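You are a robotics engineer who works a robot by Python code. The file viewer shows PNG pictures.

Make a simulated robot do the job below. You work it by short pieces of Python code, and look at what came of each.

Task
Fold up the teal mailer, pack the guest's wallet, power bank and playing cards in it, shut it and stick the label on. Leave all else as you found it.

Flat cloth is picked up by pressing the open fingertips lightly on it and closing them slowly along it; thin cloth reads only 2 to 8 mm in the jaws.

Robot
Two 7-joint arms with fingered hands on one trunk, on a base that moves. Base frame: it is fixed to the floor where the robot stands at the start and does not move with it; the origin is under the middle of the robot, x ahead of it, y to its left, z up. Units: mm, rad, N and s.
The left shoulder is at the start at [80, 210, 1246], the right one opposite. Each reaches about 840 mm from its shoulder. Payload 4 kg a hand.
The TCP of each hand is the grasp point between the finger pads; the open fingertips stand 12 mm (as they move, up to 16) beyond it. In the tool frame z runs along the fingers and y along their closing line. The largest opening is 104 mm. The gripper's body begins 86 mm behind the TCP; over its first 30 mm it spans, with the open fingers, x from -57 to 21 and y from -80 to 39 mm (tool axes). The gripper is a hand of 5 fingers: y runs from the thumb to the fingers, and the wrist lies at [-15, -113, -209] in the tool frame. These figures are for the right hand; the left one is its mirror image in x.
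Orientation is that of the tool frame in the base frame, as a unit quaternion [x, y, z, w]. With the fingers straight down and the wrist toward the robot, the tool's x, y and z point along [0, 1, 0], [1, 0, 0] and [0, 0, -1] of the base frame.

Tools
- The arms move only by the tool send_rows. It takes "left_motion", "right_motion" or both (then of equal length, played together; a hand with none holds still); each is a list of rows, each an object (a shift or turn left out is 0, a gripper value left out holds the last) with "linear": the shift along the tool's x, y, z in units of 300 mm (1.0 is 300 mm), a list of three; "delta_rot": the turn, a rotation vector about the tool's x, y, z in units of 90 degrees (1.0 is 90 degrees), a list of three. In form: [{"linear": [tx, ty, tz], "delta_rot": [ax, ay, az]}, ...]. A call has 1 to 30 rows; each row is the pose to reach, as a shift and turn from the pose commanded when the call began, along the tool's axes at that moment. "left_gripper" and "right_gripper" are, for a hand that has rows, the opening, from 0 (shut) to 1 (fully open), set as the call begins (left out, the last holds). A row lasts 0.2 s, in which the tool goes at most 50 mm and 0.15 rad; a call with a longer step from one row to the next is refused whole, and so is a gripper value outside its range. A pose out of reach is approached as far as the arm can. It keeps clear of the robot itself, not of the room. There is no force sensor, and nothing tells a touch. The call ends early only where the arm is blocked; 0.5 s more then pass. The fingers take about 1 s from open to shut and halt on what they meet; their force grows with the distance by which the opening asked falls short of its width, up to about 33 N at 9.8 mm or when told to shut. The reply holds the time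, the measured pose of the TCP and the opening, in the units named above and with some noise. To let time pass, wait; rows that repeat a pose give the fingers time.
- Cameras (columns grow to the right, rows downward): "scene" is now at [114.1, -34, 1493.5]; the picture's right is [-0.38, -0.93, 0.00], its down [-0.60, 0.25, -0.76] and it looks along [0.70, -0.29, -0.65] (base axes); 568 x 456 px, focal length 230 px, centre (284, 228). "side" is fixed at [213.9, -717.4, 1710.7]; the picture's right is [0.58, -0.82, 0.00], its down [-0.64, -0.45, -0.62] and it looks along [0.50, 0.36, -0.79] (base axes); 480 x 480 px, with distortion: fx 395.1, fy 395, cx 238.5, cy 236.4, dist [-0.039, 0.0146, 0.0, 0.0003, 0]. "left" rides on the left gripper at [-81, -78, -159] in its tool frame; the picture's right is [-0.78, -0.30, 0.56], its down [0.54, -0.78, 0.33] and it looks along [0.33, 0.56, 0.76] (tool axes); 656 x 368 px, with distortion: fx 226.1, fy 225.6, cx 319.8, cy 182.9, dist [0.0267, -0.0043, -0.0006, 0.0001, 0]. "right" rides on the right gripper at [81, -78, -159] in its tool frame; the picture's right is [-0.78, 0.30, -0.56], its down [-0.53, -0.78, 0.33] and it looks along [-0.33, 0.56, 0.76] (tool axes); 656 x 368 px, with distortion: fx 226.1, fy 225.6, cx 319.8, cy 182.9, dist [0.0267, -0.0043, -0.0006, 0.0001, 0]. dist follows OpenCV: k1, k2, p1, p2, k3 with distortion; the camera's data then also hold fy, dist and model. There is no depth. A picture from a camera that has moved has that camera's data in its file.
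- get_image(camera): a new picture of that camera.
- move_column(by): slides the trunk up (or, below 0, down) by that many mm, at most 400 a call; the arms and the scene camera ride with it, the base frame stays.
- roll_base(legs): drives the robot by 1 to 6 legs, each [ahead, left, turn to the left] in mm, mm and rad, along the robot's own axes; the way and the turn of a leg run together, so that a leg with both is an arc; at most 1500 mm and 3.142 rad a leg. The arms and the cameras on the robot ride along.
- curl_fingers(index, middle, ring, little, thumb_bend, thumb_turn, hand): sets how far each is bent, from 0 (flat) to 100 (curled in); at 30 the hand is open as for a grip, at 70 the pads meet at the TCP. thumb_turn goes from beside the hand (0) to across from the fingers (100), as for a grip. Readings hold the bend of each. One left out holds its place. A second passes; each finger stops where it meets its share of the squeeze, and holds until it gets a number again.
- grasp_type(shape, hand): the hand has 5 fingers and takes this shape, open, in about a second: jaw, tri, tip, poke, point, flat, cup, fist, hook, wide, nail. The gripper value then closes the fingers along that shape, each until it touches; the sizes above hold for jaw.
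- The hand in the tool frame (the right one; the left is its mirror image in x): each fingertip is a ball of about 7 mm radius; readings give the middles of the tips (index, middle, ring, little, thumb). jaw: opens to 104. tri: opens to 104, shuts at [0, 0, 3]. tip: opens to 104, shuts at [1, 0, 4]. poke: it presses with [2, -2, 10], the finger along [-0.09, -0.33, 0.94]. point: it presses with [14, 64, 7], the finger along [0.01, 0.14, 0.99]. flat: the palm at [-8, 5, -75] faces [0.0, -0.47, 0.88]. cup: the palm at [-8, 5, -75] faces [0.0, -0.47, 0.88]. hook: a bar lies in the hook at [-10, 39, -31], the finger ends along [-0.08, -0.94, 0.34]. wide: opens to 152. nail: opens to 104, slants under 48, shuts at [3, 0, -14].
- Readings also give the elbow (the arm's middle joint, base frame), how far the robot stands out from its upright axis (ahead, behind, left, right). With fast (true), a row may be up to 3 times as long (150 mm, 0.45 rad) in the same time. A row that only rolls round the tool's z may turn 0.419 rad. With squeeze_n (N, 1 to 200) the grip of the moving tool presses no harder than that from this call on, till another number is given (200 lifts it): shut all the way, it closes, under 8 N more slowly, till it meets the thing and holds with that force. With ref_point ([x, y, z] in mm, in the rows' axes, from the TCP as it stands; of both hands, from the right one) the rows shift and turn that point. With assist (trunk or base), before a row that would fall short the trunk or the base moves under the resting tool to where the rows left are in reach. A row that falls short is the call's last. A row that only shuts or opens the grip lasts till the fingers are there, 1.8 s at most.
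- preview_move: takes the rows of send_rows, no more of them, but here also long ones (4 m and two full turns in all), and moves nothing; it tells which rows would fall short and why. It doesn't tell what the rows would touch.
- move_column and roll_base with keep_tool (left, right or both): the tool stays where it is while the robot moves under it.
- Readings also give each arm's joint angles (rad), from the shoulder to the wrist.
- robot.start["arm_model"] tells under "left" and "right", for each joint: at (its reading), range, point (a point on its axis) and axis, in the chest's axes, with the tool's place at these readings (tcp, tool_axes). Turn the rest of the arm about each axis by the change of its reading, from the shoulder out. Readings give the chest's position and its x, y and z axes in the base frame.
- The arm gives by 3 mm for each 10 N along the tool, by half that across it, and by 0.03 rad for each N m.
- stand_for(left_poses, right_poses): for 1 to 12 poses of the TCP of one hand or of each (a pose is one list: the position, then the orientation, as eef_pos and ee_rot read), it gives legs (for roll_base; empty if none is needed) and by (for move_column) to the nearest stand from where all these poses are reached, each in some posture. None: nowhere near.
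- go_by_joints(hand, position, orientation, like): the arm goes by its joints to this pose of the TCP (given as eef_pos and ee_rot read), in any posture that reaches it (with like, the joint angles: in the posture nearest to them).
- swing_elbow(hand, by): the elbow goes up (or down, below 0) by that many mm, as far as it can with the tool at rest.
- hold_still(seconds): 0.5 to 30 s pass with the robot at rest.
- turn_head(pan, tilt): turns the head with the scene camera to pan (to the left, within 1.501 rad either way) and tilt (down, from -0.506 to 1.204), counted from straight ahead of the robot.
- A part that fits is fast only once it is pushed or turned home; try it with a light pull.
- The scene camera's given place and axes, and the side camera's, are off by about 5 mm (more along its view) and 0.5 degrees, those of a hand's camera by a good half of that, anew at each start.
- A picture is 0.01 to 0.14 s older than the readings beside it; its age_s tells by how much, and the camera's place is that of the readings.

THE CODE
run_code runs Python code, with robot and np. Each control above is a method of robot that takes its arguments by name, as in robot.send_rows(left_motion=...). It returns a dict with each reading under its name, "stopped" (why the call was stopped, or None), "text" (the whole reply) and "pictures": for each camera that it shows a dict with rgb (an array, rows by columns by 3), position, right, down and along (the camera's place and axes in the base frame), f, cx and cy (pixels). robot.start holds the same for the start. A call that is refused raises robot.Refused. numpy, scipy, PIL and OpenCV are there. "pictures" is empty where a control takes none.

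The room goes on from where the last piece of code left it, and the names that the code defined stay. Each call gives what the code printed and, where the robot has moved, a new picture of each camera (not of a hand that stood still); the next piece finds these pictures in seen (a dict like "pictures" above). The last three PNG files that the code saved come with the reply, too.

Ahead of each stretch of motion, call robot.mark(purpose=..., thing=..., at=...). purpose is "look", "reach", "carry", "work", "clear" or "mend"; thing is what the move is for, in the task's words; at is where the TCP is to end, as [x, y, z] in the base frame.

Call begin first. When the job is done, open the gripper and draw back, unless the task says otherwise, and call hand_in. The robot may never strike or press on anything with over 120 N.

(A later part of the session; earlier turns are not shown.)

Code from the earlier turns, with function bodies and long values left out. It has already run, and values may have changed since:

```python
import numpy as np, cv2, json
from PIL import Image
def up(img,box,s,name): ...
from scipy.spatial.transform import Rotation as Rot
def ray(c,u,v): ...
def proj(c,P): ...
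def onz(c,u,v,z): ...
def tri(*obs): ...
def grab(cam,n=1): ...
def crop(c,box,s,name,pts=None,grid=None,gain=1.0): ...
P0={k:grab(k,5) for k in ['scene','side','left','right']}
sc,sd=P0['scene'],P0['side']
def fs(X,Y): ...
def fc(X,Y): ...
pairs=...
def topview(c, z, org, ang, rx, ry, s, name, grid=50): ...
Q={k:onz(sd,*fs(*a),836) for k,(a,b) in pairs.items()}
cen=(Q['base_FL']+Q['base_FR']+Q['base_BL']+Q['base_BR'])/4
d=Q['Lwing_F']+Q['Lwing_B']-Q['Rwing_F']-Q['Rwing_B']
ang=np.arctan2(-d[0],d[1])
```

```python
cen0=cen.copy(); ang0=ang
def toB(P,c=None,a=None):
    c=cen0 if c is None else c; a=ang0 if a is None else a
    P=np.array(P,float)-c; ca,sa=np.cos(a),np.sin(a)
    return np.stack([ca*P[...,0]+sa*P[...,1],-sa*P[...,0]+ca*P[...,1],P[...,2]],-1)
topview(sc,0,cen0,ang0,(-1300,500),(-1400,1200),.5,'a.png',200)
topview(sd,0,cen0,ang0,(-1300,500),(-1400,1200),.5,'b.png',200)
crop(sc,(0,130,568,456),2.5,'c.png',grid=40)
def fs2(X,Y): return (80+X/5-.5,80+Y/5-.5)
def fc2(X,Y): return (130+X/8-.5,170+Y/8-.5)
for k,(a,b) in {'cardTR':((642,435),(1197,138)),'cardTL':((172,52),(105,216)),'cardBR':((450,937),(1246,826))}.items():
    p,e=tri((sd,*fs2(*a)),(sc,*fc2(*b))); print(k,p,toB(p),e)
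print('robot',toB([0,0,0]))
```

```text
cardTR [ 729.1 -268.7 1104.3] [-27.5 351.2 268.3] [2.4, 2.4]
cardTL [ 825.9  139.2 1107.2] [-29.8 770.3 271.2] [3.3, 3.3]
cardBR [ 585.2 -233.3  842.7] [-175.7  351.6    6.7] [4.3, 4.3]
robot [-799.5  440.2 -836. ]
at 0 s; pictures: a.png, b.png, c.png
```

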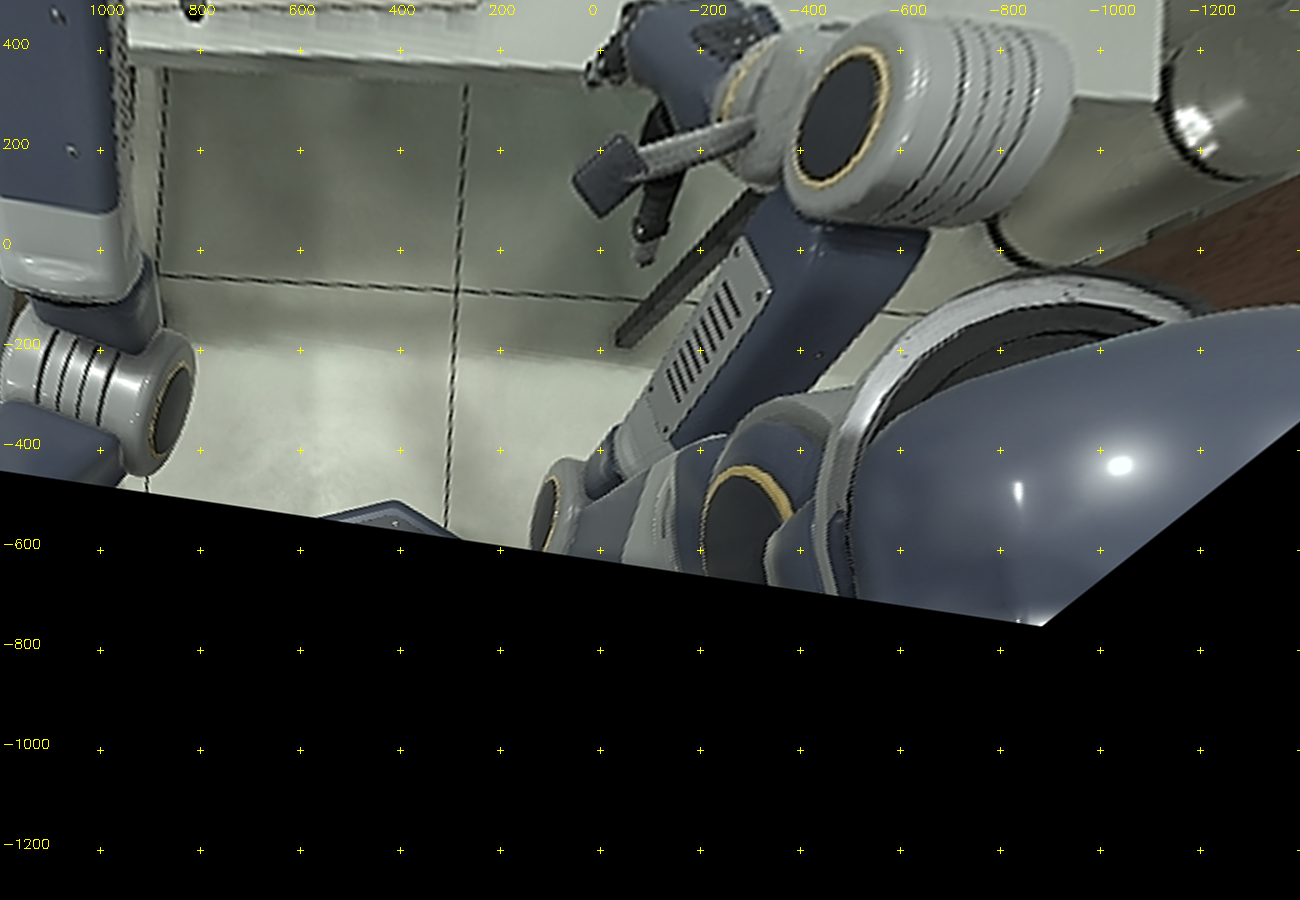

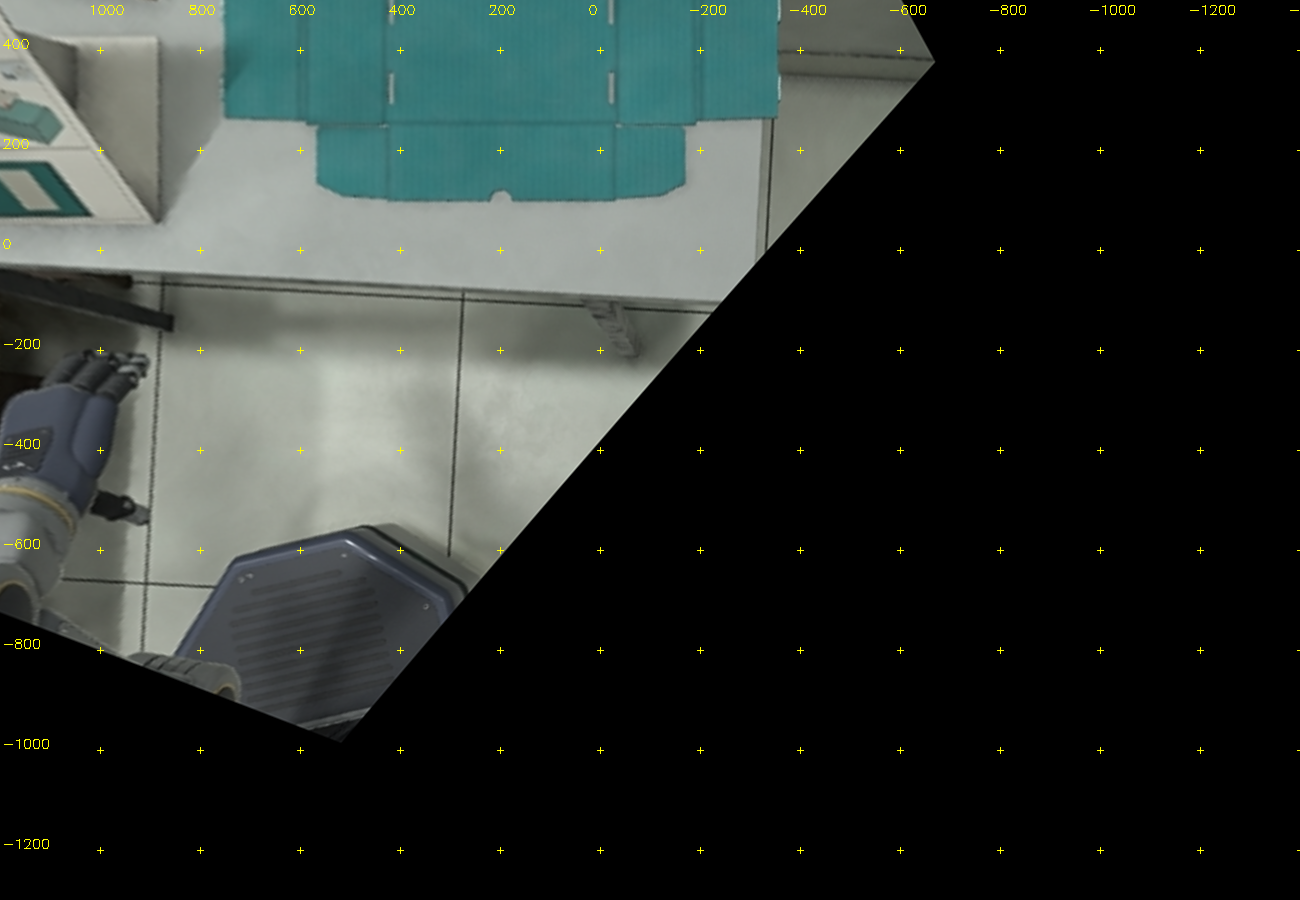

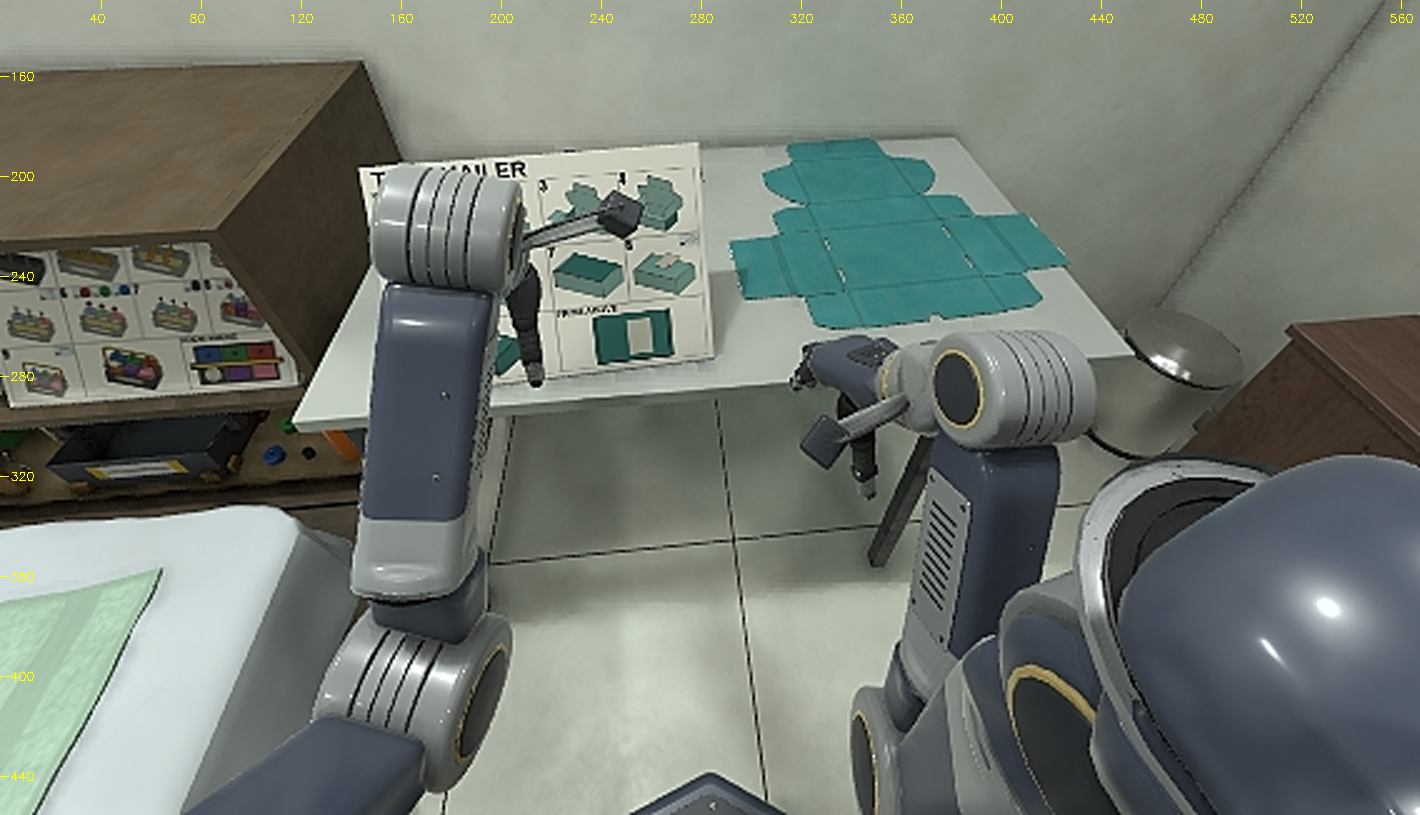

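```python
from scipy.optimize import least_squares
AM=robot.start['arm_model']
def rv(a,t):
    a=np.array(a,float);a=a/np.linalg.norm(a);K=np.array([[0,-a[2],a[1]],[a[2],0,-a[0]],[-a[1],a[0],0]])
    return np.eye(3)+np.sin(t)*K+(1-np.cos(t))*K@K
def fk(h,q,pts=False):
    m=AM[h];R=np.eye(3);t=np.zeros(3);J=[];A=[]
    for i in range(7):
        p=np.array(m['point'][i]);Ri=rv(m['axis'][i],q[i]-m['at'][i])
        J.append(R@p+t);A.append(R@np.array(m['axis'][i]))
        t=t+R@(p-Ri@p);R=R@Ri
    P=R@np.array(m['tcp'])+t;Rt=R@np.array(m['tool_axes']).T
    return (P,Rt,np.array(J),np.array(A)) if pts else (P,Rt)
def ik(h,P,Rt,q0,it=60):
    # damped least squares, stays near q0
    q=np.array(q0,float);rg=np.array(AM[h]['range']);lo,hi=rg[:,0]+.03,rg[:,1]-.03
    for k in range(it):
        p,R,J,A=fk(h,q,True)
        e=np.r_[(P-p)/300,Rot.from_matrix(Rt@R.T).as_rotvec()]
        if np.linalg.norm(e)<5e-4:break
        Jm=np.vstack([np.cross(A,p-J).T/300,A.T])
        w=np.ones(7)
        for _ in range(3):
            Jw=Jm*w;dq=w*(Jw.T@np.linalg.solve(Jw@Jw.T+.003*np.eye(6),e))
            bad=((q<=lo+1e-6)&(dq<0))|((q>=hi-1e-6)&(dq>0))
            if not bad.any():break
            w[bad]=0
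        n=np.abs(dq).max()
        if n>.3:dq*=.3/n
        q=np.clip(q+dq,lo,hi)
    p,R,J,A=fk(h,q,True)
    return q,np.linalg.norm(P-p),np.linalg.norm(Rot.from_matrix(Rt@R.T).as_rotvec()),J
def Rz(d): return rv([0,0,1],np.radians(d))
R0=np.array([[0,1,0],[1,0,0],[0,0,-1.]]).T
def HR(yaw,pitch=0,roll=0):
    # yaw: heading of tool y; pitch>0: tool z tips forward (toward heading); roll about heading axis
    return Rz(yaw)@rv([1,0,0],np.radians(roll))@rv([0,1,0],-np.radians(pitch))@R0
def test(h,tip,R,tl,stand,q0=None,lab=''):
    u,v,hd,col=stand
    P=np.array(tip,float)-R@np.array(tl,float)
    Rc=Rz(hd);Pc=Rc.T@(P-np.array([u,v,1245+col-836]))
    q,e,er,J=ik(h,Pc,Rc.T@R,AM[h]['at'] if q0 is None else q0,150)
    W=(J@Rc.T)+np.array([u,v,1245+col-836])
    print(lab,h,'err %.0f %.2f'%(e,er),'q',np.round(q,2).tolist(),'elbow',W[3],'wrist',W[5]);return q
print(HR(0,28)@np.array([0,.88,.47]))
FT=[10,106,-22]
for stand in [(-480,-80,0,-80),(-450,-120,5,-100),(-520,-150,10,-100)]:
    print(stand)
    test('right',(132,-100,-10),HR(90,28),FT,stand,lab='back0')
    test('right',(50,-100,55),HR(90,28),FT,stand,lab='back1')
    test('right',(-130,-40,-10),HR(50,20),FT,stand,lab='front0')
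    test('right',(0,-260,-10),HR(70,20),FT,stand,lab='wing0')
    test('right',(0,-100,20),HR(90,0),[0,0,0],stand,lab='pinch')
    test('left',(0,30,10),HR(-45,10),[0,0,0],stand,lab='hold')
    test('left',(130,200,10),HR(-45,10),[0,0,0],stand,lab='drag0')
    test('left',(0,100,20),HR(-90,0),[0,0,0],stand,lab='pinchL')
topview(P0['right'],0,cen0,ang0,(-1300,500),(-1400,1200),.5,'a.png',200)
```

```text
[ 1.  0. -0.]
(-480, -80, 0, -80)
back0 right err 20 0.05 q [0.15, 1.08, 0.2, 0.06, 0.91, -1.48, -2.03] elbow [-149.2 -324.6  171.6] wrist [ 127.6 -375.9   66.1]
back1 right err 0 0.00 q [0.11, 0.74, 0.19, 0.85, 0.99, -1.8, -1.67] elbow [-215.  -305.2   95.1] wrist [  74.9 -381.7  117.2]
front0 right err 0 0.00 q [-0.36, -0.58, 0.07, 2.09, 0.78, -0.75, -0.93] elbow [-572.  -351.3   89. ] wrist [-284.6 -263.1   90.8]
wing0 right err 0 0.00 q [0.34, 0.46, 0.42, 1.2, 0.79, -1.92, -1.73] elbow [-288.7 -320.7   53. ] wrist [ -69.  -522.5   90.8]
pinch right err 0 0.00 q [-0.18, 0.64, -0.01, 1.39, 0.66, -1.83, -1.15] elbow [-240.5 -260.6   77.8] wrist [  14.9 -213.5  229.2]
hold left err 0 0.00 q [-0.1, 0.25, 0.17, 1.82, 0.55, -1.49, -0.74] elbow [-346.1  121.9   33.9] wrist [-94.2 145.4 196.4]
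drag0 left err 0 0.00 q [0.27, 0.77, 0.24, 1.08, 0.6, -1.54, -1.18] elbow [-213.7  178.2  100. ] wrist [ 35.8 315.3 196.4]
pinchL left err 0 0.00 q [0.36, 0.66, -0.25, 1.38, 0.88, -1.98, -1.35] elbow [-245.6  194.2   80.6] wrist [ 15.  213.5 229.3]
(-450, -120, 5, -100)
back0 right err 0 0.00 q [0.15, 0.88, 0.2, 0.45, 0.95, -1.61, -1.85] elbow [-135.1 -332.2  104.4] wrist [ 156.9 -381.7   52.2]
back1 right err 0 0.00 q [0.08, 0.57, 0.24, 1.19, 1.03, -1.84, -1.5] elbow [-209.7 -316.1   46.1] wrist [  74.9 -381.7  117.2]
front0 right err 0 0.00 q [-0.35, -0.72, -0.11, 2.2, 0.46, -0.59, -0.65] elbow [-545.3 -412.7   95.6] wrist [-284.6 -263.1   90.9]
wing0 right err 0 0.00 q [0.33, 0.28, 0.46, 1.5, 0.89, -1.98, -1.61] elbow [-287.1 -329.3   16.6] wrist [ -69.  -522.5   90.8]
pinch right err 0 0.00 q [-0.2, 0.57, 0.0, 1.58, 0.65, -1.88, -0.99] elbow [-214.4 -280.5   46.7] wrist [  15.  -213.5  229.2]
hold left err 0 0.00 q [-0.09, 0.27, 0.19, 1.88, 0.6, -1.61, -0.78] elbow [-328.2   93.1   15.1] wrist [-94.1 145.3 196.4]
drag0 left err 0 0.00 q [0.26, 0.8, 0.23, 1.09, 0.62, -1.62, -1.2] elbow [-198.8  162.2   87.5] wrist [ 35.8 315.3 196.4]
pinchL left err 0 0.00 q [0.51, 0.73, -0.49, 1.41, 1.07, -1.98, -1.3] elbow [-242.   209.    73.4] wrist [ 15.  213.5 229.3]
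(-520, -150, 10, -100)
back0 right err 14 0.04 q [0.23, 1.11, 0.24, 0.06, 0.91, -1.43, -1.97] elbow [-147.4 -353.1  159. ] wrist [ 135.7 -379.2   61.2]
back1 right err 0 0.00 q [0.15, 0.74, 0.23, 0.91, 0.98, -1.74, -1.57] elbow [-218.8 -332.5   75.5] wrist [  74.8 -381.7  117.2]
front0 right err 0 0.00 q [-0.35, -0.46, -0.03, 2.1, 0.4, -0.71, -0.5] elbow [-538.4 -419.    49.8] wrist [-284.6 -263.1   90.9]
wing0 right err 0 0.00 q [0.33, 0.4, 0.47, 1.36, 0.83, -1.88, -1.59] elbow [-306.3 -349.4   26.4] wrist [ -69.1 -522.5   90.8]
pinch right err 0 0.00 q [-0.13, 0.73, 0.02, 1.32, 0.62, -1.79, -1.06] elbow [-231.3 -285.9   72.5] wrist [  14.9 -213.5  229.2]
hold left err 0 0.00 q [-0.08, 0.54, 0.13, 1.51, 0.6, -1.55, -0.87] elbow [-343.9   82.    41.4] wrist [-94.1 145.4 196.4]
drag0 left err 0 0.00 q [0.23, 1.19, 0.17, 0.37, 0.63, -1.34, -1.36] elbow [-229.9  175.8  179.7] wrist [ 35.8 315.3 196.4]
pinchL left err 0 0.00 q [0.11, 0.96, -0.01, 0.91, 0.69, -1.98, -1.6] elbow [-254.9  136.7  121.3] wrist [ 15.  213.5 229.3]
at 0 s; pictures: a.png
```

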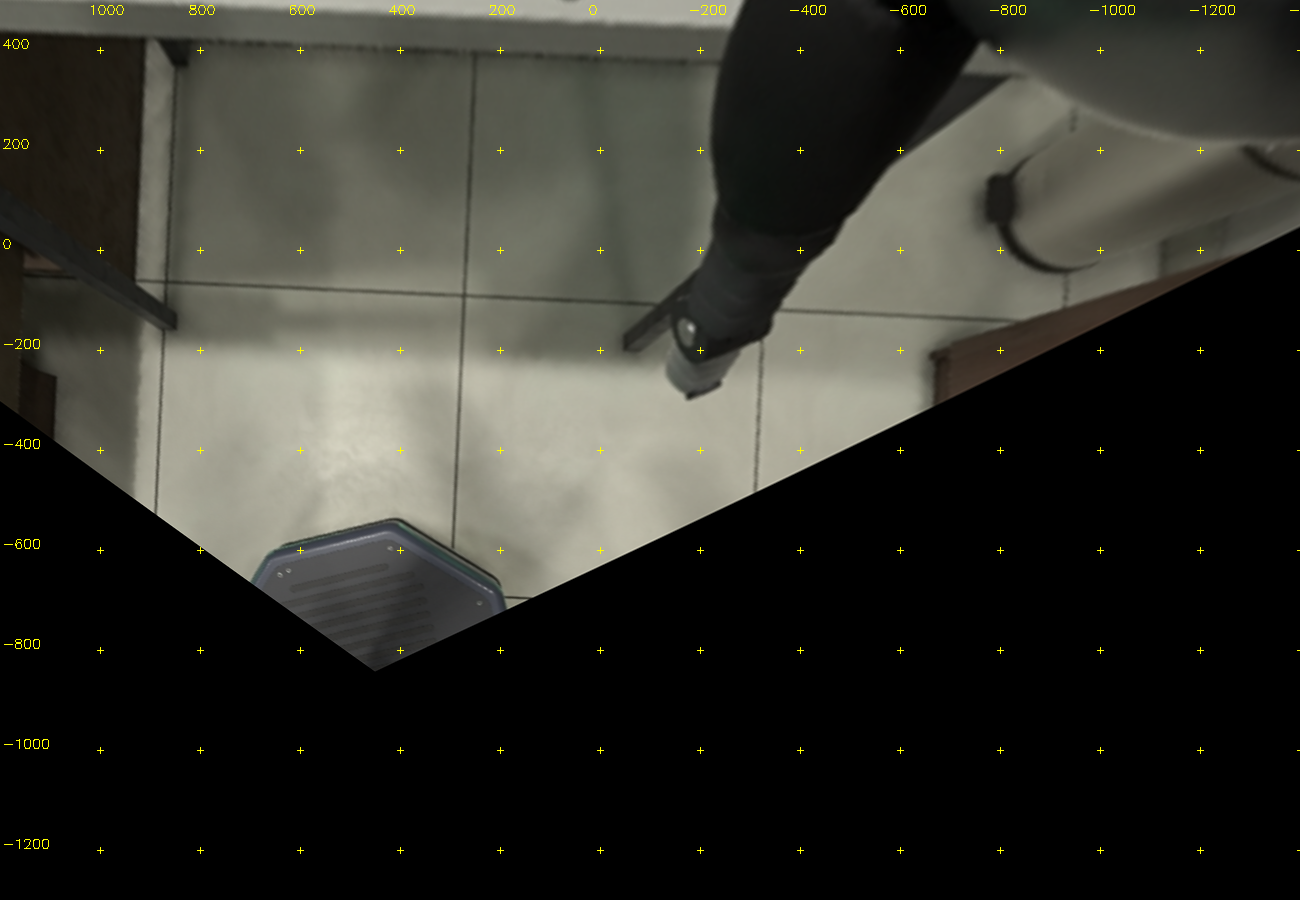

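```python
angT=ang0-np.radians(2.3)
orgT=cen0+Rz(np.degrees(ang0))@np.array([-249.6,-259.5,0]); print(orgT,np.degrees(angT))
robot.mark(purpose='look',thing='floor in front of the mailer',at=[341,-259,1006])
r=robot.turn_head(pan=-1.2,tilt=1.0)
print(r['text'])
c=grab('scene')
topview(c,0,orgT,angT,(-1300,700),(-1200,1400),.5,'a.png',200)
```

```text
[ 369.2 -809.7  836. ] -15.948698381249894
t: 1.5
left_eef_pos: [506.8, -12.3, 1080.7]
left_ee_rot: [0.707, 0.707, 0.001, -0.002]
left_width: 103.4
left_shape: jaw
left_bend: [30.0, 30.0, 30.0, 30.0, 30.0, 97.0]
left_fingertips: [[-5.9, 57.9, 2.9], [10.4, 58.4, 4.5], [28.5, 60.1, -0.6], [43.5, 57.3, -19.3], [-0.6, -58.8, 1.6]]
left_joint angles: [-0.546, 0.866, -0.054, 1.653, -0.326, -1.946, 0.382]
left_elbow: [267.0, 98.6, 1037.0]
right_eef_pos: [341.4, -259.4, 1006.9]
right_ee_rot: [0.707, 0.708, 0.0, -0.001]
right_width: 103.4
right_shape: jaw
right_bend: [30.0, 30.0, 30.0, 30.0, 30.0, 97.0]
right_fingertips: [[6.3, 58.3, 2.4], [-11.7, 58.6, 4.8], [-28.3, 59.3, -0.2], [-42.1, 56.9, -18.9], [-0.5, -59.2, 2.0]]
right_joint angles: [0.08, 0.168, 0.342, 2.464, 0.223, -2.016, -0.276]
right_elbow: [112.2, -206.3, 949.3]
trunk travel left (down, up): [-621.0, 219.0]
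robot x, y, heading: [-2.5, -1.2, -0.001]
stands out: [583.0, 270.0, 298.0, 321.0]
chest position: [1.7, -1.3, 1245.3]
chest axes: [[1.0, 0.0, -0.0021], [0.0, 1.0, 0.0008], [0.0021, -0.0008, 1.0]]
head pan, tilt: [-1.201, 1.002]
at 2 s; pictures: scene, side, a.png
```

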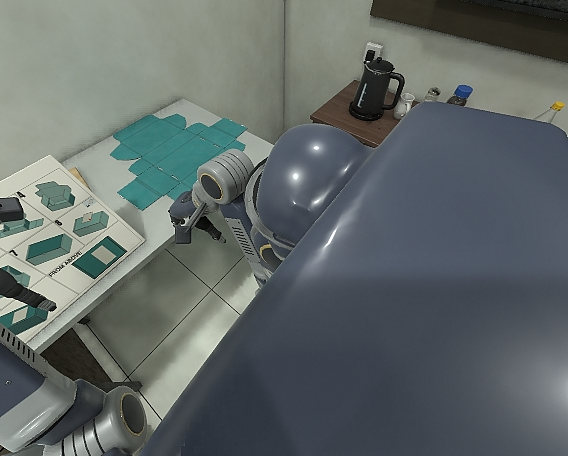

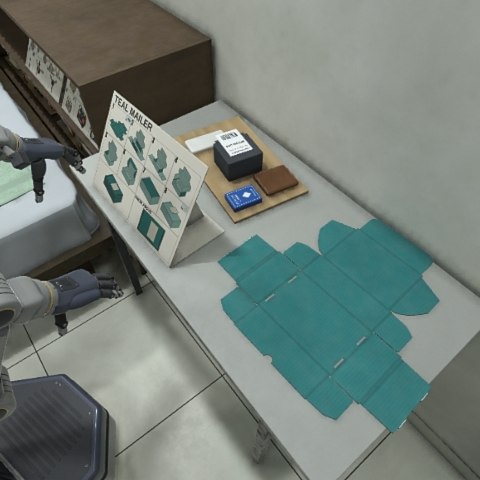

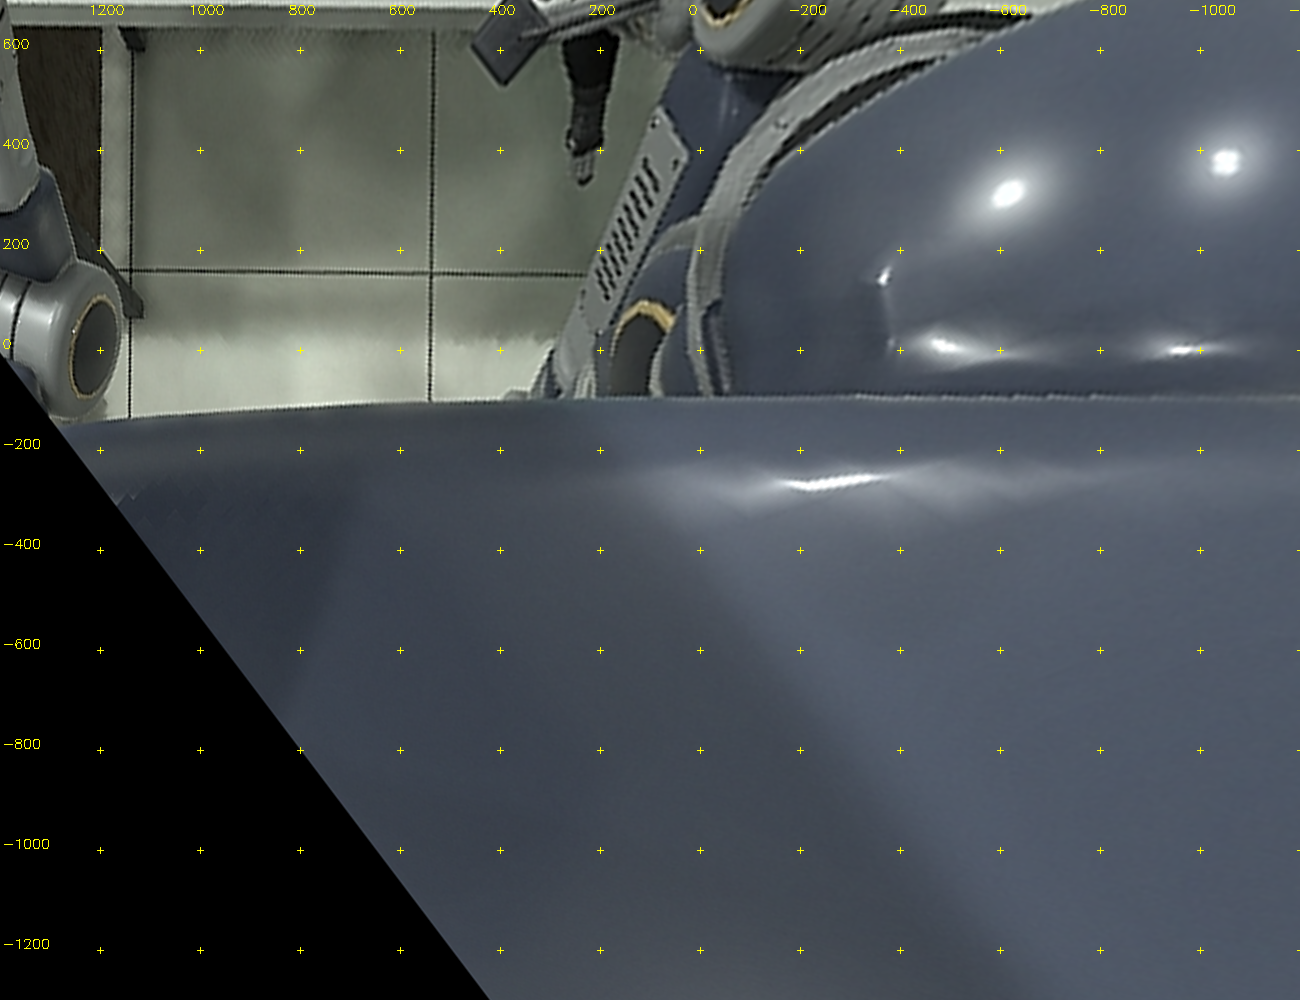

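```python
def toT(P): return toB(P,orgT,angT)
def frT(p): return orgT+Rz(np.degrees(angT))@np.array(p,float)
cH=c
def ona(c,u,v,ax,val):
    o,r=ray(c,u,v);oT=toT(o);rT=Rz(-np.degrees(angT))@r
    return oT+rT*(val-oT[ax])/rT[ax]
print('cab corner',ona(sc,516,260,0,56),ona(cH,310,114,0,56))
zc=ona(sc,516,260,0,56)[2]
for n,p in {'kettle base':(366,116),'kettle L':(350,108),'cab front':(377,146),'jug':(402,116)}.items(): print(n,ona(cH,*p,2,zc))
print('floor corner',toT(onz(P0['right'],351,346,0)))
crop(cH,(280,20,568,200),4,'a.png',grid=20)
```

```text
cab corner [  56.  -317.8  -42.1] [  56.  -326.4  -29.4]
kettle base [-168.2 -501.4  -42.1]
kettle L [ -69.3 -516.4  -42.1]
cab front [-312.5 -319.2  -42.1]
jug [-313.1 -611.7  -42.1]
floor corner [  57.  -405.7 -836. ]
at 2 s; pictures: a.png
```

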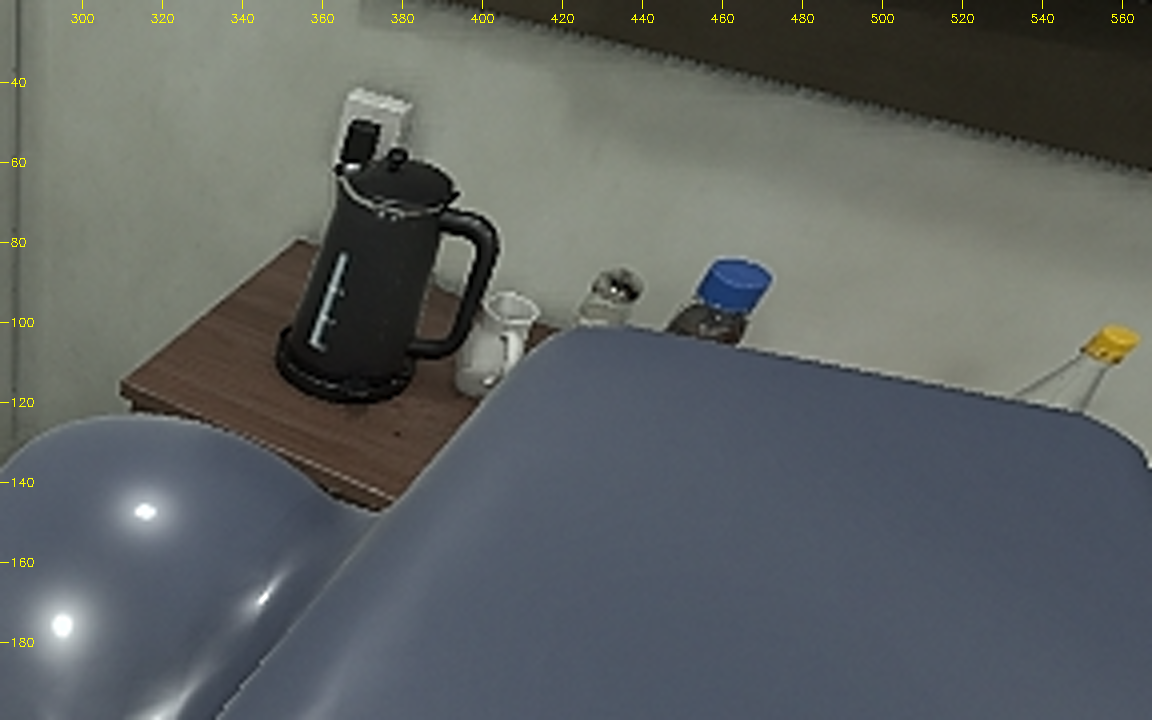

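```python
ST=dict(r)
def upd(r):
    for k,v in r.items():
        if k not in('pictures',): ST[k]=v
    return r
def leg_to(a,b,hd=0):
    x,y,h=ST['robot x, y, heading'];W=frT([a,b,0]);th=angT+np.radians(hd)-h
    d=Rz(-np.degrees(h))@np.array([W[0]-x,W[1]-y,0])
    if abs(th)<1e-4: return [float(d[0]),float(d[1]),float(th)]
    V=np.array([[np.sin(th),-(1-np.cos(th))],[1-np.cos(th),np.sin(th)]])/th
    l=np.linalg.solve(V,d[:2]);return [float(l[0]),float(l[1]),float(th)]
leg=leg_to(-345,140);print(leg)
robot.mark(purpose='reach',thing='teal mailer',at=frT([164,130,245]).tolist())
r=upd(robot.roll_base(legs=[leg]));print(r['stopped'],toT(np.r_[ST['robot x, y, heading'][:2],0]),np.degrees(ST['robot x, y, heading'][2]-angT))
r=upd(robot.turn_head(pan=0.0,tilt=1.0));print(r['text'])
```

```text
[158.83476655556873, -564.3056996937795, -0.2773572981603005]
None [-339.6  134.1 -836. ] 0.3069505741784193
t: 6.9
left_eef_pos: [563.7, -737.4, 1080.9]
left_ee_rot: [0.796, 0.605, 0.0, -0.002]
left_width: 103.4
left_shape: jaw
left_bend: [30.0, 30.0, 30.0, 30.0, 30.0, 97.0]
left_fingertips: [[-5.9, 57.9, 2.9], [10.4, 58.4, 4.5], [28.5, 60.1, -0.6], [43.5, 57.3, -19.3], [-0.6, -58.8, 1.6]]
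left_joint angles: [-0.546, 0.867, -0.054, 1.653, -0.326, -1.946, 0.382]
left_elbow: [361.3, -564.5, 1035.8]
right_eef_pos: [337.3, -930.0, 1005.8]
right_ee_rot: [0.796, 0.605, 0.001, -0.001]
right_width: 103.4
right_shape: jaw
right_bend: [30.0, 30.0, 30.0, 30.0, 30.0, 97.0]
right_fingertips: [[6.3, 58.3, 2.4], [-11.7, 58.6, 4.8], [-28.3, 59.3, -0.2], [-42.1, 56.9, -18.9], [-0.5, -59.2, 2.0]]
right_joint angles: [0.079, 0.162, 0.342, 2.466, 0.222, -2.012, -0.274]
right_elbow: [127.1, -815.1, 945.3]
trunk travel left (down, up): [-621.0, 219.0]
robot x, y, heading: [79.5, -587.5, -0.273]
stands out: [584.0, 270.0, 298.0, 321.0]
chest position: [81.2, -589.9, 1244.3]
chest axes: [[0.9633, -0.2686, -0.0021], [0.2686, 0.9633, 0.0007], [0.0018, -0.0013, 1.0]]
head pan, tilt: [0.0, 1.0]
at 7 s; pictures: scene, right, left, side
```

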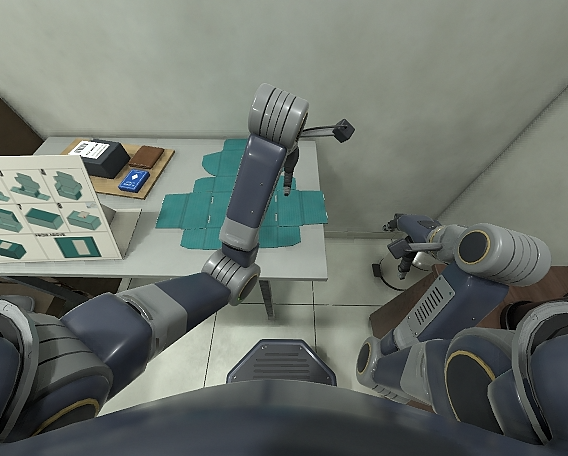

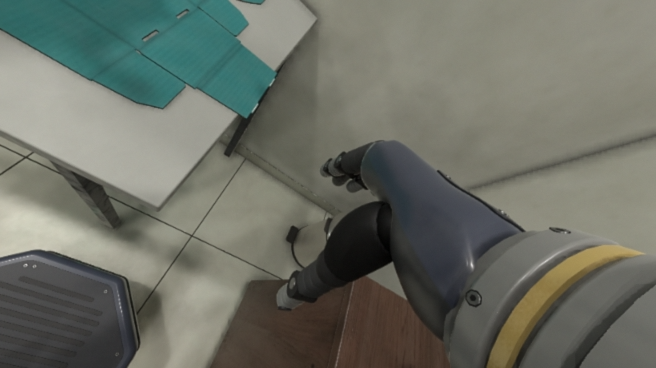

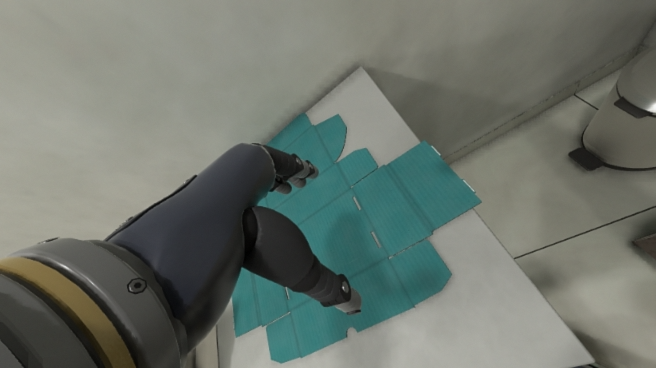

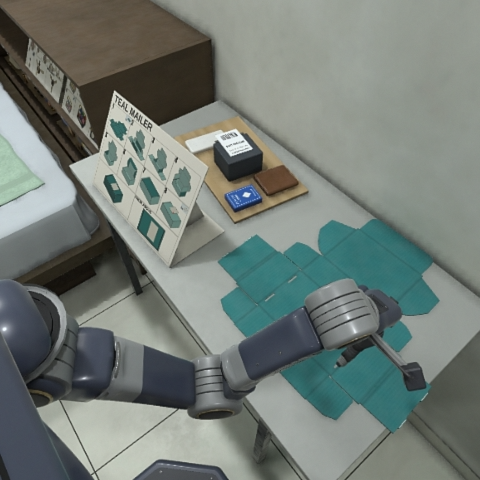

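```python
P1={k:grab(k,5) for k in ['scene','side','left','right']}
topview(P1['left'],836,cen0,ang0,(-270,400),(-330,330),2,'a.png',50)
topview(P1['right'],836,cen0,ang0,(-270,400),(-330,330),2,'b.png',50)
crop(P1['right'],(60,0,330,140),5,'c.png',grid=20)
```

```text
at 7 s; pictures: a.png, b.png, c.png
```

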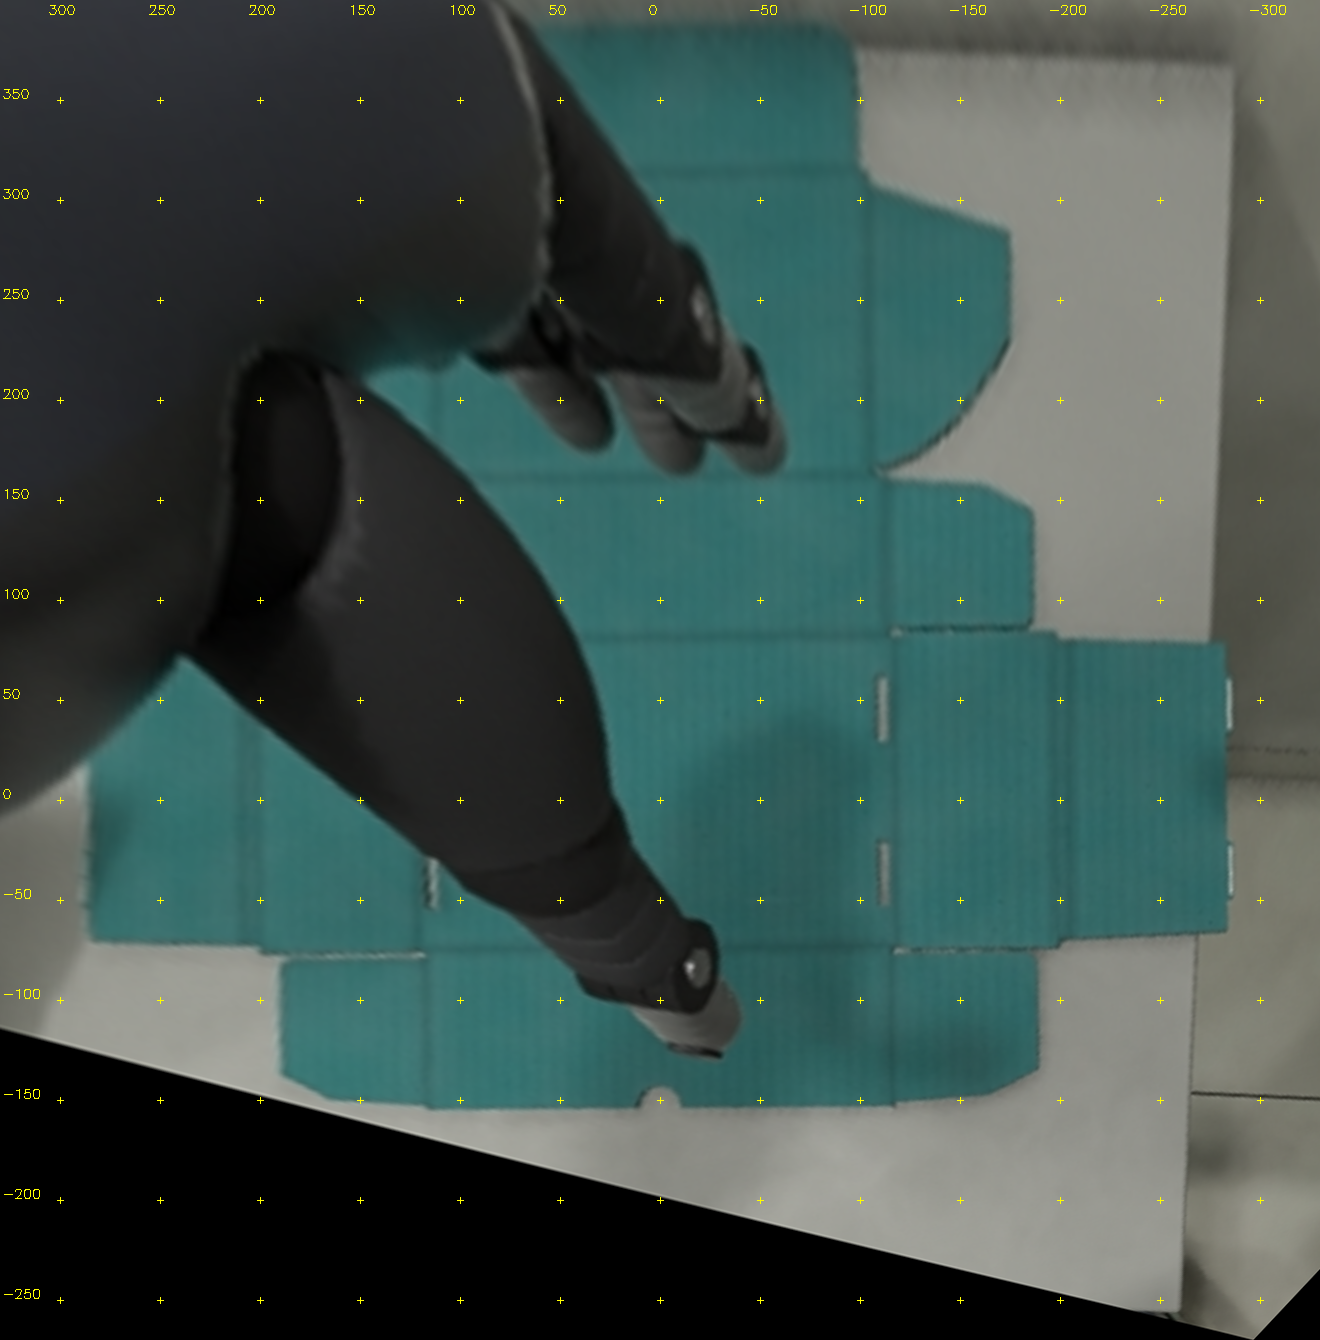

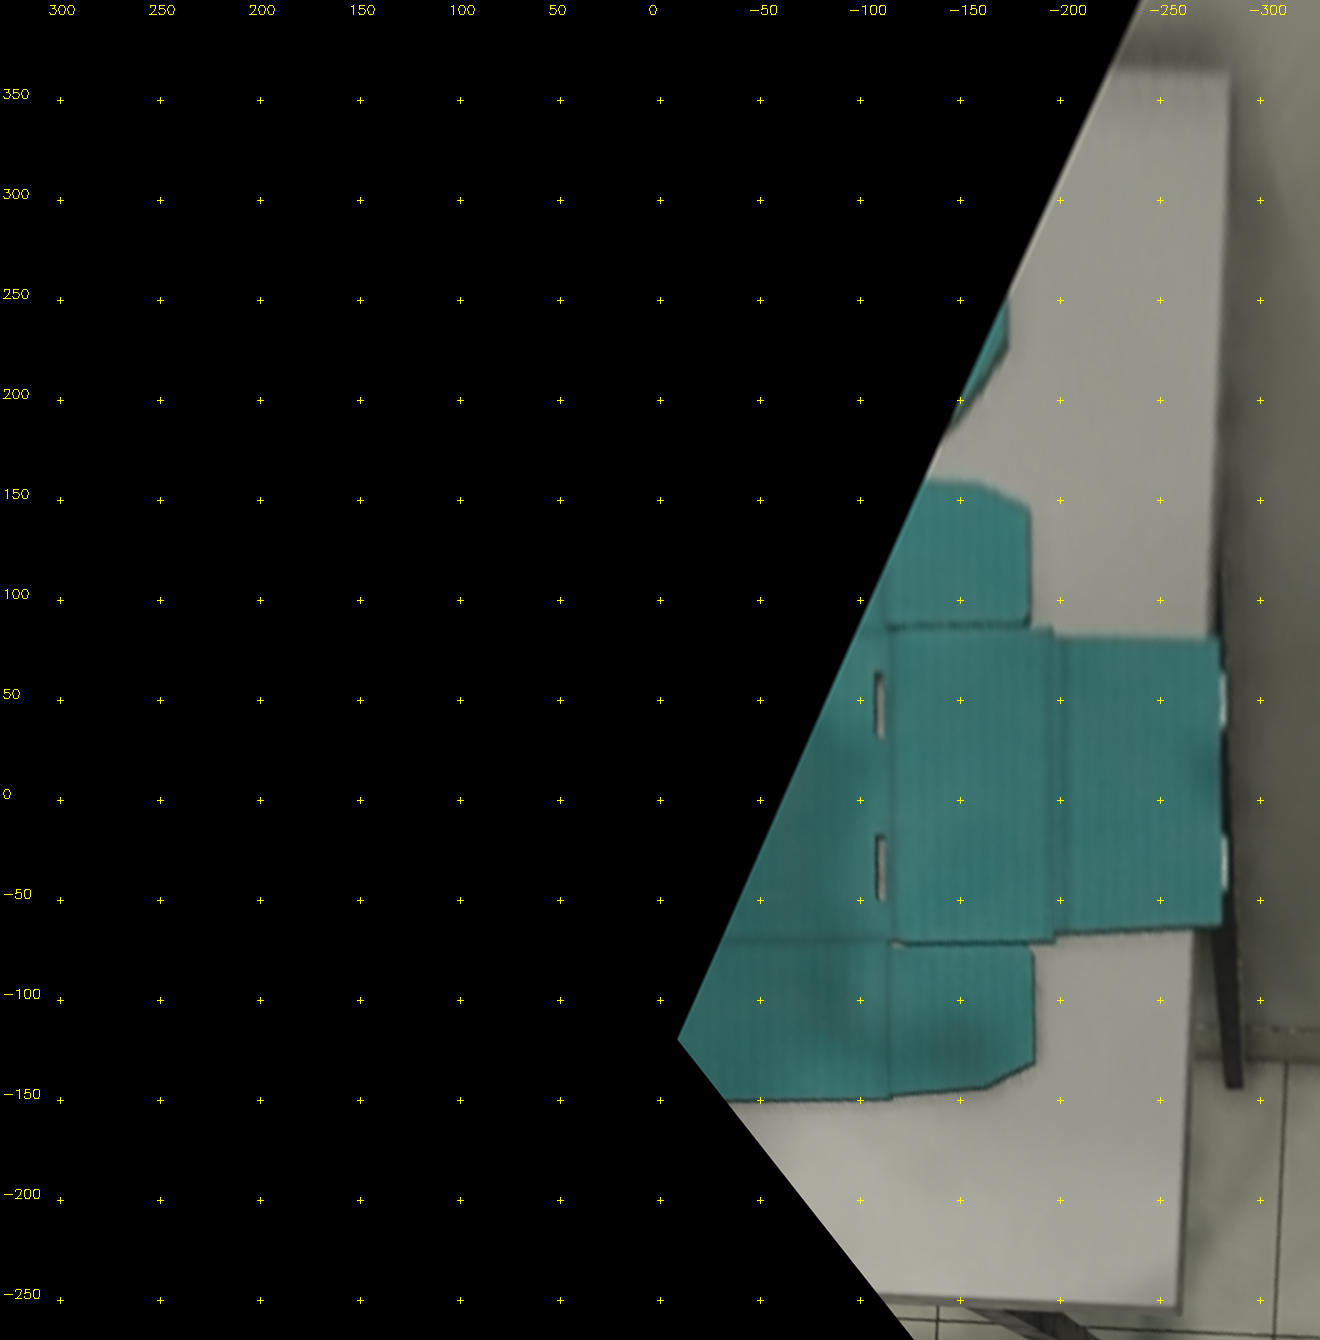

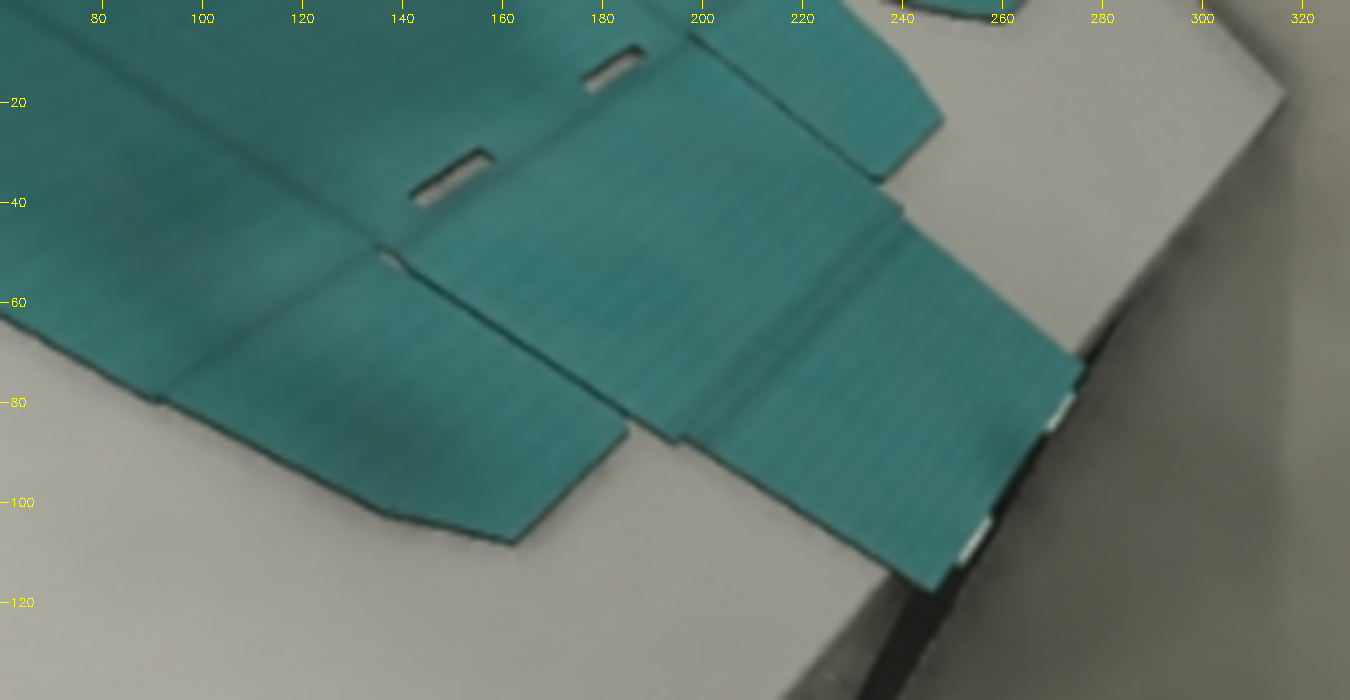

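```python
RX=(-280,420);RY=(-330,330)
def tv(c): return topview(c,836,cen0,ang0,RX,RY,2,None,0).astype(np.float32)
def teal(im): 
    t=(im[...,1]+im[...,2]-2*im[...,0])/(im.sum(-1)+30); return cv2.GaussianBlur(t,(0,0),1.5)
ref=teal(tv(P0['side']))
feats={'sRB':(884,759),'sRF':(884,921),'sLB':(434,759),'sLF':(434,921),'RwB':(1224,697),'RwF':(1225,982),'LwF':(94,982),'LwB':(93,697),'eFL':(290,1115),'eFR':(1028,1116),'notch':(660,1135),'lidR':(1014,290),'lidL':(304,292),'eBR':(1030,565),'eBL':(288,565),'cFR':(1036,1000),'cFL':(283,1000),'tkR':(868,232),'tkL':(452,232)}
views={'side0':P0['side'],'scene0':P0['scene'],'scene1':P1['scene'],'sceneH':cH,'left1':P1['left'],'right1':P1['right'],'right0':P0['right']}
OBS=[]
def locw(X,Y): return cen0+Rz(np.degrees(ang0))@np.array([RX[1]-Y/2,RY[1]-X/2,0])
for vn,c in views.items():
    im=teal(tv(c));s=''
    for fn,(X,Y) in feats.items():
        w=44;m=40
        if X-w-m<0 : m=X-w
        T=ref[Y-w:Y+w+1,X-w:X+w+1];I=im[Y-w-m:Y+w+m+1,X-w-m:X+w+m+1]
        R=cv2.matchTemplate(I,T,cv2.TM_CCOEFF_NORMED);_,mx,_,(x,y)=cv2.minMaxLoc(R)
        if mx>(.95 if fn[0]!='s' else .8):
            OBS.append((vn,fn,proj(c,locw(X+x-m,Y+y-m))[0]));s+=' %s(%.1f,%.1f)'%(fn,-(y-m)/2,-(x-m)/2)
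    print(vn,s)
```

```text
side0  sRB(0.0,0.0) sRF(0.0,0.0) sLB(0.0,0.0) sLF(0.0,0.0) RwB(0.0,0.0) RwF(0.0,0.0) LwF(0.0,0.0) LwB(0.0,0.0) eFL(0.0,0.0) eFR(0.0,0.0) notch(0.0,0.0) lidR(0.0,0.0) lidL(0.0,0.0) eBR(0.0,0.0) eBL(0.0,0.0) cFR(0.0,0.0) cFL(0.0,0.0) tkR(0.0,0.0) tkL(0.0,0.0)
scene0  sRB(12.0,6.5) sRF(10.5,7.0) sLB(10.0,4.5) sLF(12.0,4.0) RwB(13.0,7.0) RwF(12.5,7.0) LwF(11.0,3.5) LwB(15.0,4.0) eFL(11.0,3.0) eFR(12.5,5.0) notch(11.5,5.0) lidR(13.0,6.5) lidL(16.5,5.0) eBR(14.0,6.5) eBL(14.0,4.5) cFR(12.5,5.0) cFL(12.0,3.5) tkR(12.5,6.5) tkL(17.0,6.0)
scene1  sRF(10.0,7.0) sLB(9.5,7.0) sLF(11.0,6.5) RwB(10.5,8.0) RwF(9.5,6.5) LwF(11.0,7.5) LwB(12.5,8.5) eFL(10.5,6.5) eFR(10.5,6.5) lidL(14.0,9.0) eBL(13.0,8.0) cFR(10.5,6.0) cFL(11.5,7.0) tkL(13.5,8.5)
sceneH  sRB(16.5,-6.0) sRF(13.0,-6.0) sLB(18.0,-7.5) sLF(14.5,-7.5) RwB(18.0,-7.5) RwF(17.5,-6.5) LwF(15.0,-8.0) LwB(19.0,-8.0) eFR(17.0,-7.5) lidR(20.0,-8.5) lidL(20.0,-7.0) eBR(19.0,-9.0) eBL(19.5,-7.0) cFR(15.5,-8.5) cFL(15.0,-8.5) tkR(20.0,-7.5) tkL(20.0,-6.0)
left1  sRB(5.0,0.5) sRF(3.5,0.0) RwB(7.0,-0.5) RwF(5.0,-1.0) LwF(0.5,2.0) eFL(0.5,0.5) eFR(3.5,-1.5) notch(0.0,0.5) lidR(9.0,2.0) eBR(7.0,1.0) cFR(4.0,-1.0) cFL(1.0,0.5) tkR(9.0,3.5)
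right1  sRB(5.0,1.5) sRF(6.0,1.5) RwB(9.0,1.0) RwF(7.0,0.0) eFR(6.0,1.0) eBR(7.5,3.0) cFR(7.0,1.0)
right0  LwF(5.5,-3.0) LwB(6.0,-2.5) lidR(13.5,-3.5) lidL(9.0,-1.5) eBL(7.0,-2.0) tkR(10.0,-1.0) tkL(8.5,0.5)
at 7 s; pictures: none, as the robot has not moved
```

```python
def adj(c,e):
    R=np.array([c['right'],c['down'],c['along']]).T
    U,_,Vt=np.linalg.svd(R);R=U@Vt
    R2=R@Rot.from_rotvec(e[3:6]).as_matrix();d=dict(c)
    d['position']=np.array(c['position'])+R@e[:3];d['right'],d['down'],d['along']=R2.T;return d
cams=['side','scene','left','right'];fn_=list(feats)
def cam_of(vn): return [k for k in cams if vn.startswith(k)][0]
sig={'side':[4,4,8,.006,.006,.006],'scene':[4,4,8,.006,.006,.006],'left':[2,2,3,.0035,.0035,.0035],'right':[2,2,3,.0035,.0035,.0035]}
vs_=list(views)
def res(x):
    E={k:x[6*i:6*i+6]*sig[k] for i,k in enumerate(cams)};z=x[24];F=x[25:25+2*len(fn_)].reshape(-1,2);Vv=x[25+2*len(fn_):].reshape(-1,6)
    out=[x[:24],Vv.ravel()]
    for j,vn in enumerate(vs_):
        c=adj(views[vn],E[cam_of(vn)]+(Vv[j]*[.7,.7,.7,.002,.002,.002] if vn!='side0' else 0))
        o=[(fn_.index(f),p) for v,f,p in OBS if v==vn]
        Pw=np.c_[F[[i for i,p in o]],np.full(len(o),z)]
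        out.append(((proj(c,Pw)-np.array([p for i,p in o]))/.4).ravel())
    return np.concatenate(out)
x0=np.r_[np.zeros(24),836,np.array([locw(*feats[f])[:2] for f in fn_]).ravel(),np.zeros(6*len(vs_))]
sol=least_squares(res,x0,loss='soft_l1');x=sol.x
cov=np.linalg.inv(sol.jac.T@sol.jac)
print('z',x[24],np.sqrt(cov[24,24]),'rms',np.sqrt(np.mean(res(x)**2)))
CE={k:x[6*i:6*i+6]*sig[k] for i,k in enumerate(cams)}
for k in cams: print(k,CE[k][:3],np.round(np.degrees(CE[k][3:]),2).tolist())
F=dict(zip(fn_,np.c_[x[25:25+2*len(fn_)].reshape(-1,2),np.full(len(fn_),x[24])]))
cen1=(F['sRB']+F['sRF']+F['sLB']+F['sLF'])/4
d=F['LwF']+F['LwB']-F['RwF']-F['RwB'];ang1=np.arctan2(-d[0],d[1]);print(cen1,np.degrees(ang1),np.linalg.norm(d)/2)
topview(adj(P1['left'],CE['left']),x[24],cen1,ang1,(-270,400),(-330,100),3,'a.png',25)
```

```text
z 840.9837952410807 2.2817386770989625 rms 0.36218445041149594
side [0.3 0.4 1.5] [0.05, 0.05, -0.43]
scene [ 4.3  2.8 -5. ] [-0.09, 0.22, -0.33]
left [-0.3 -0.1  0.8] [-0.05, 0.04, 0.11]
right [ 0.2  0.8 -1. ] [0.04, 0.04, 0.09]
[ 673.8 -617.4  841. ] -13.273557398604762 561.7806527994958
at 7 s; pictures: none, as the robot has not moved
```

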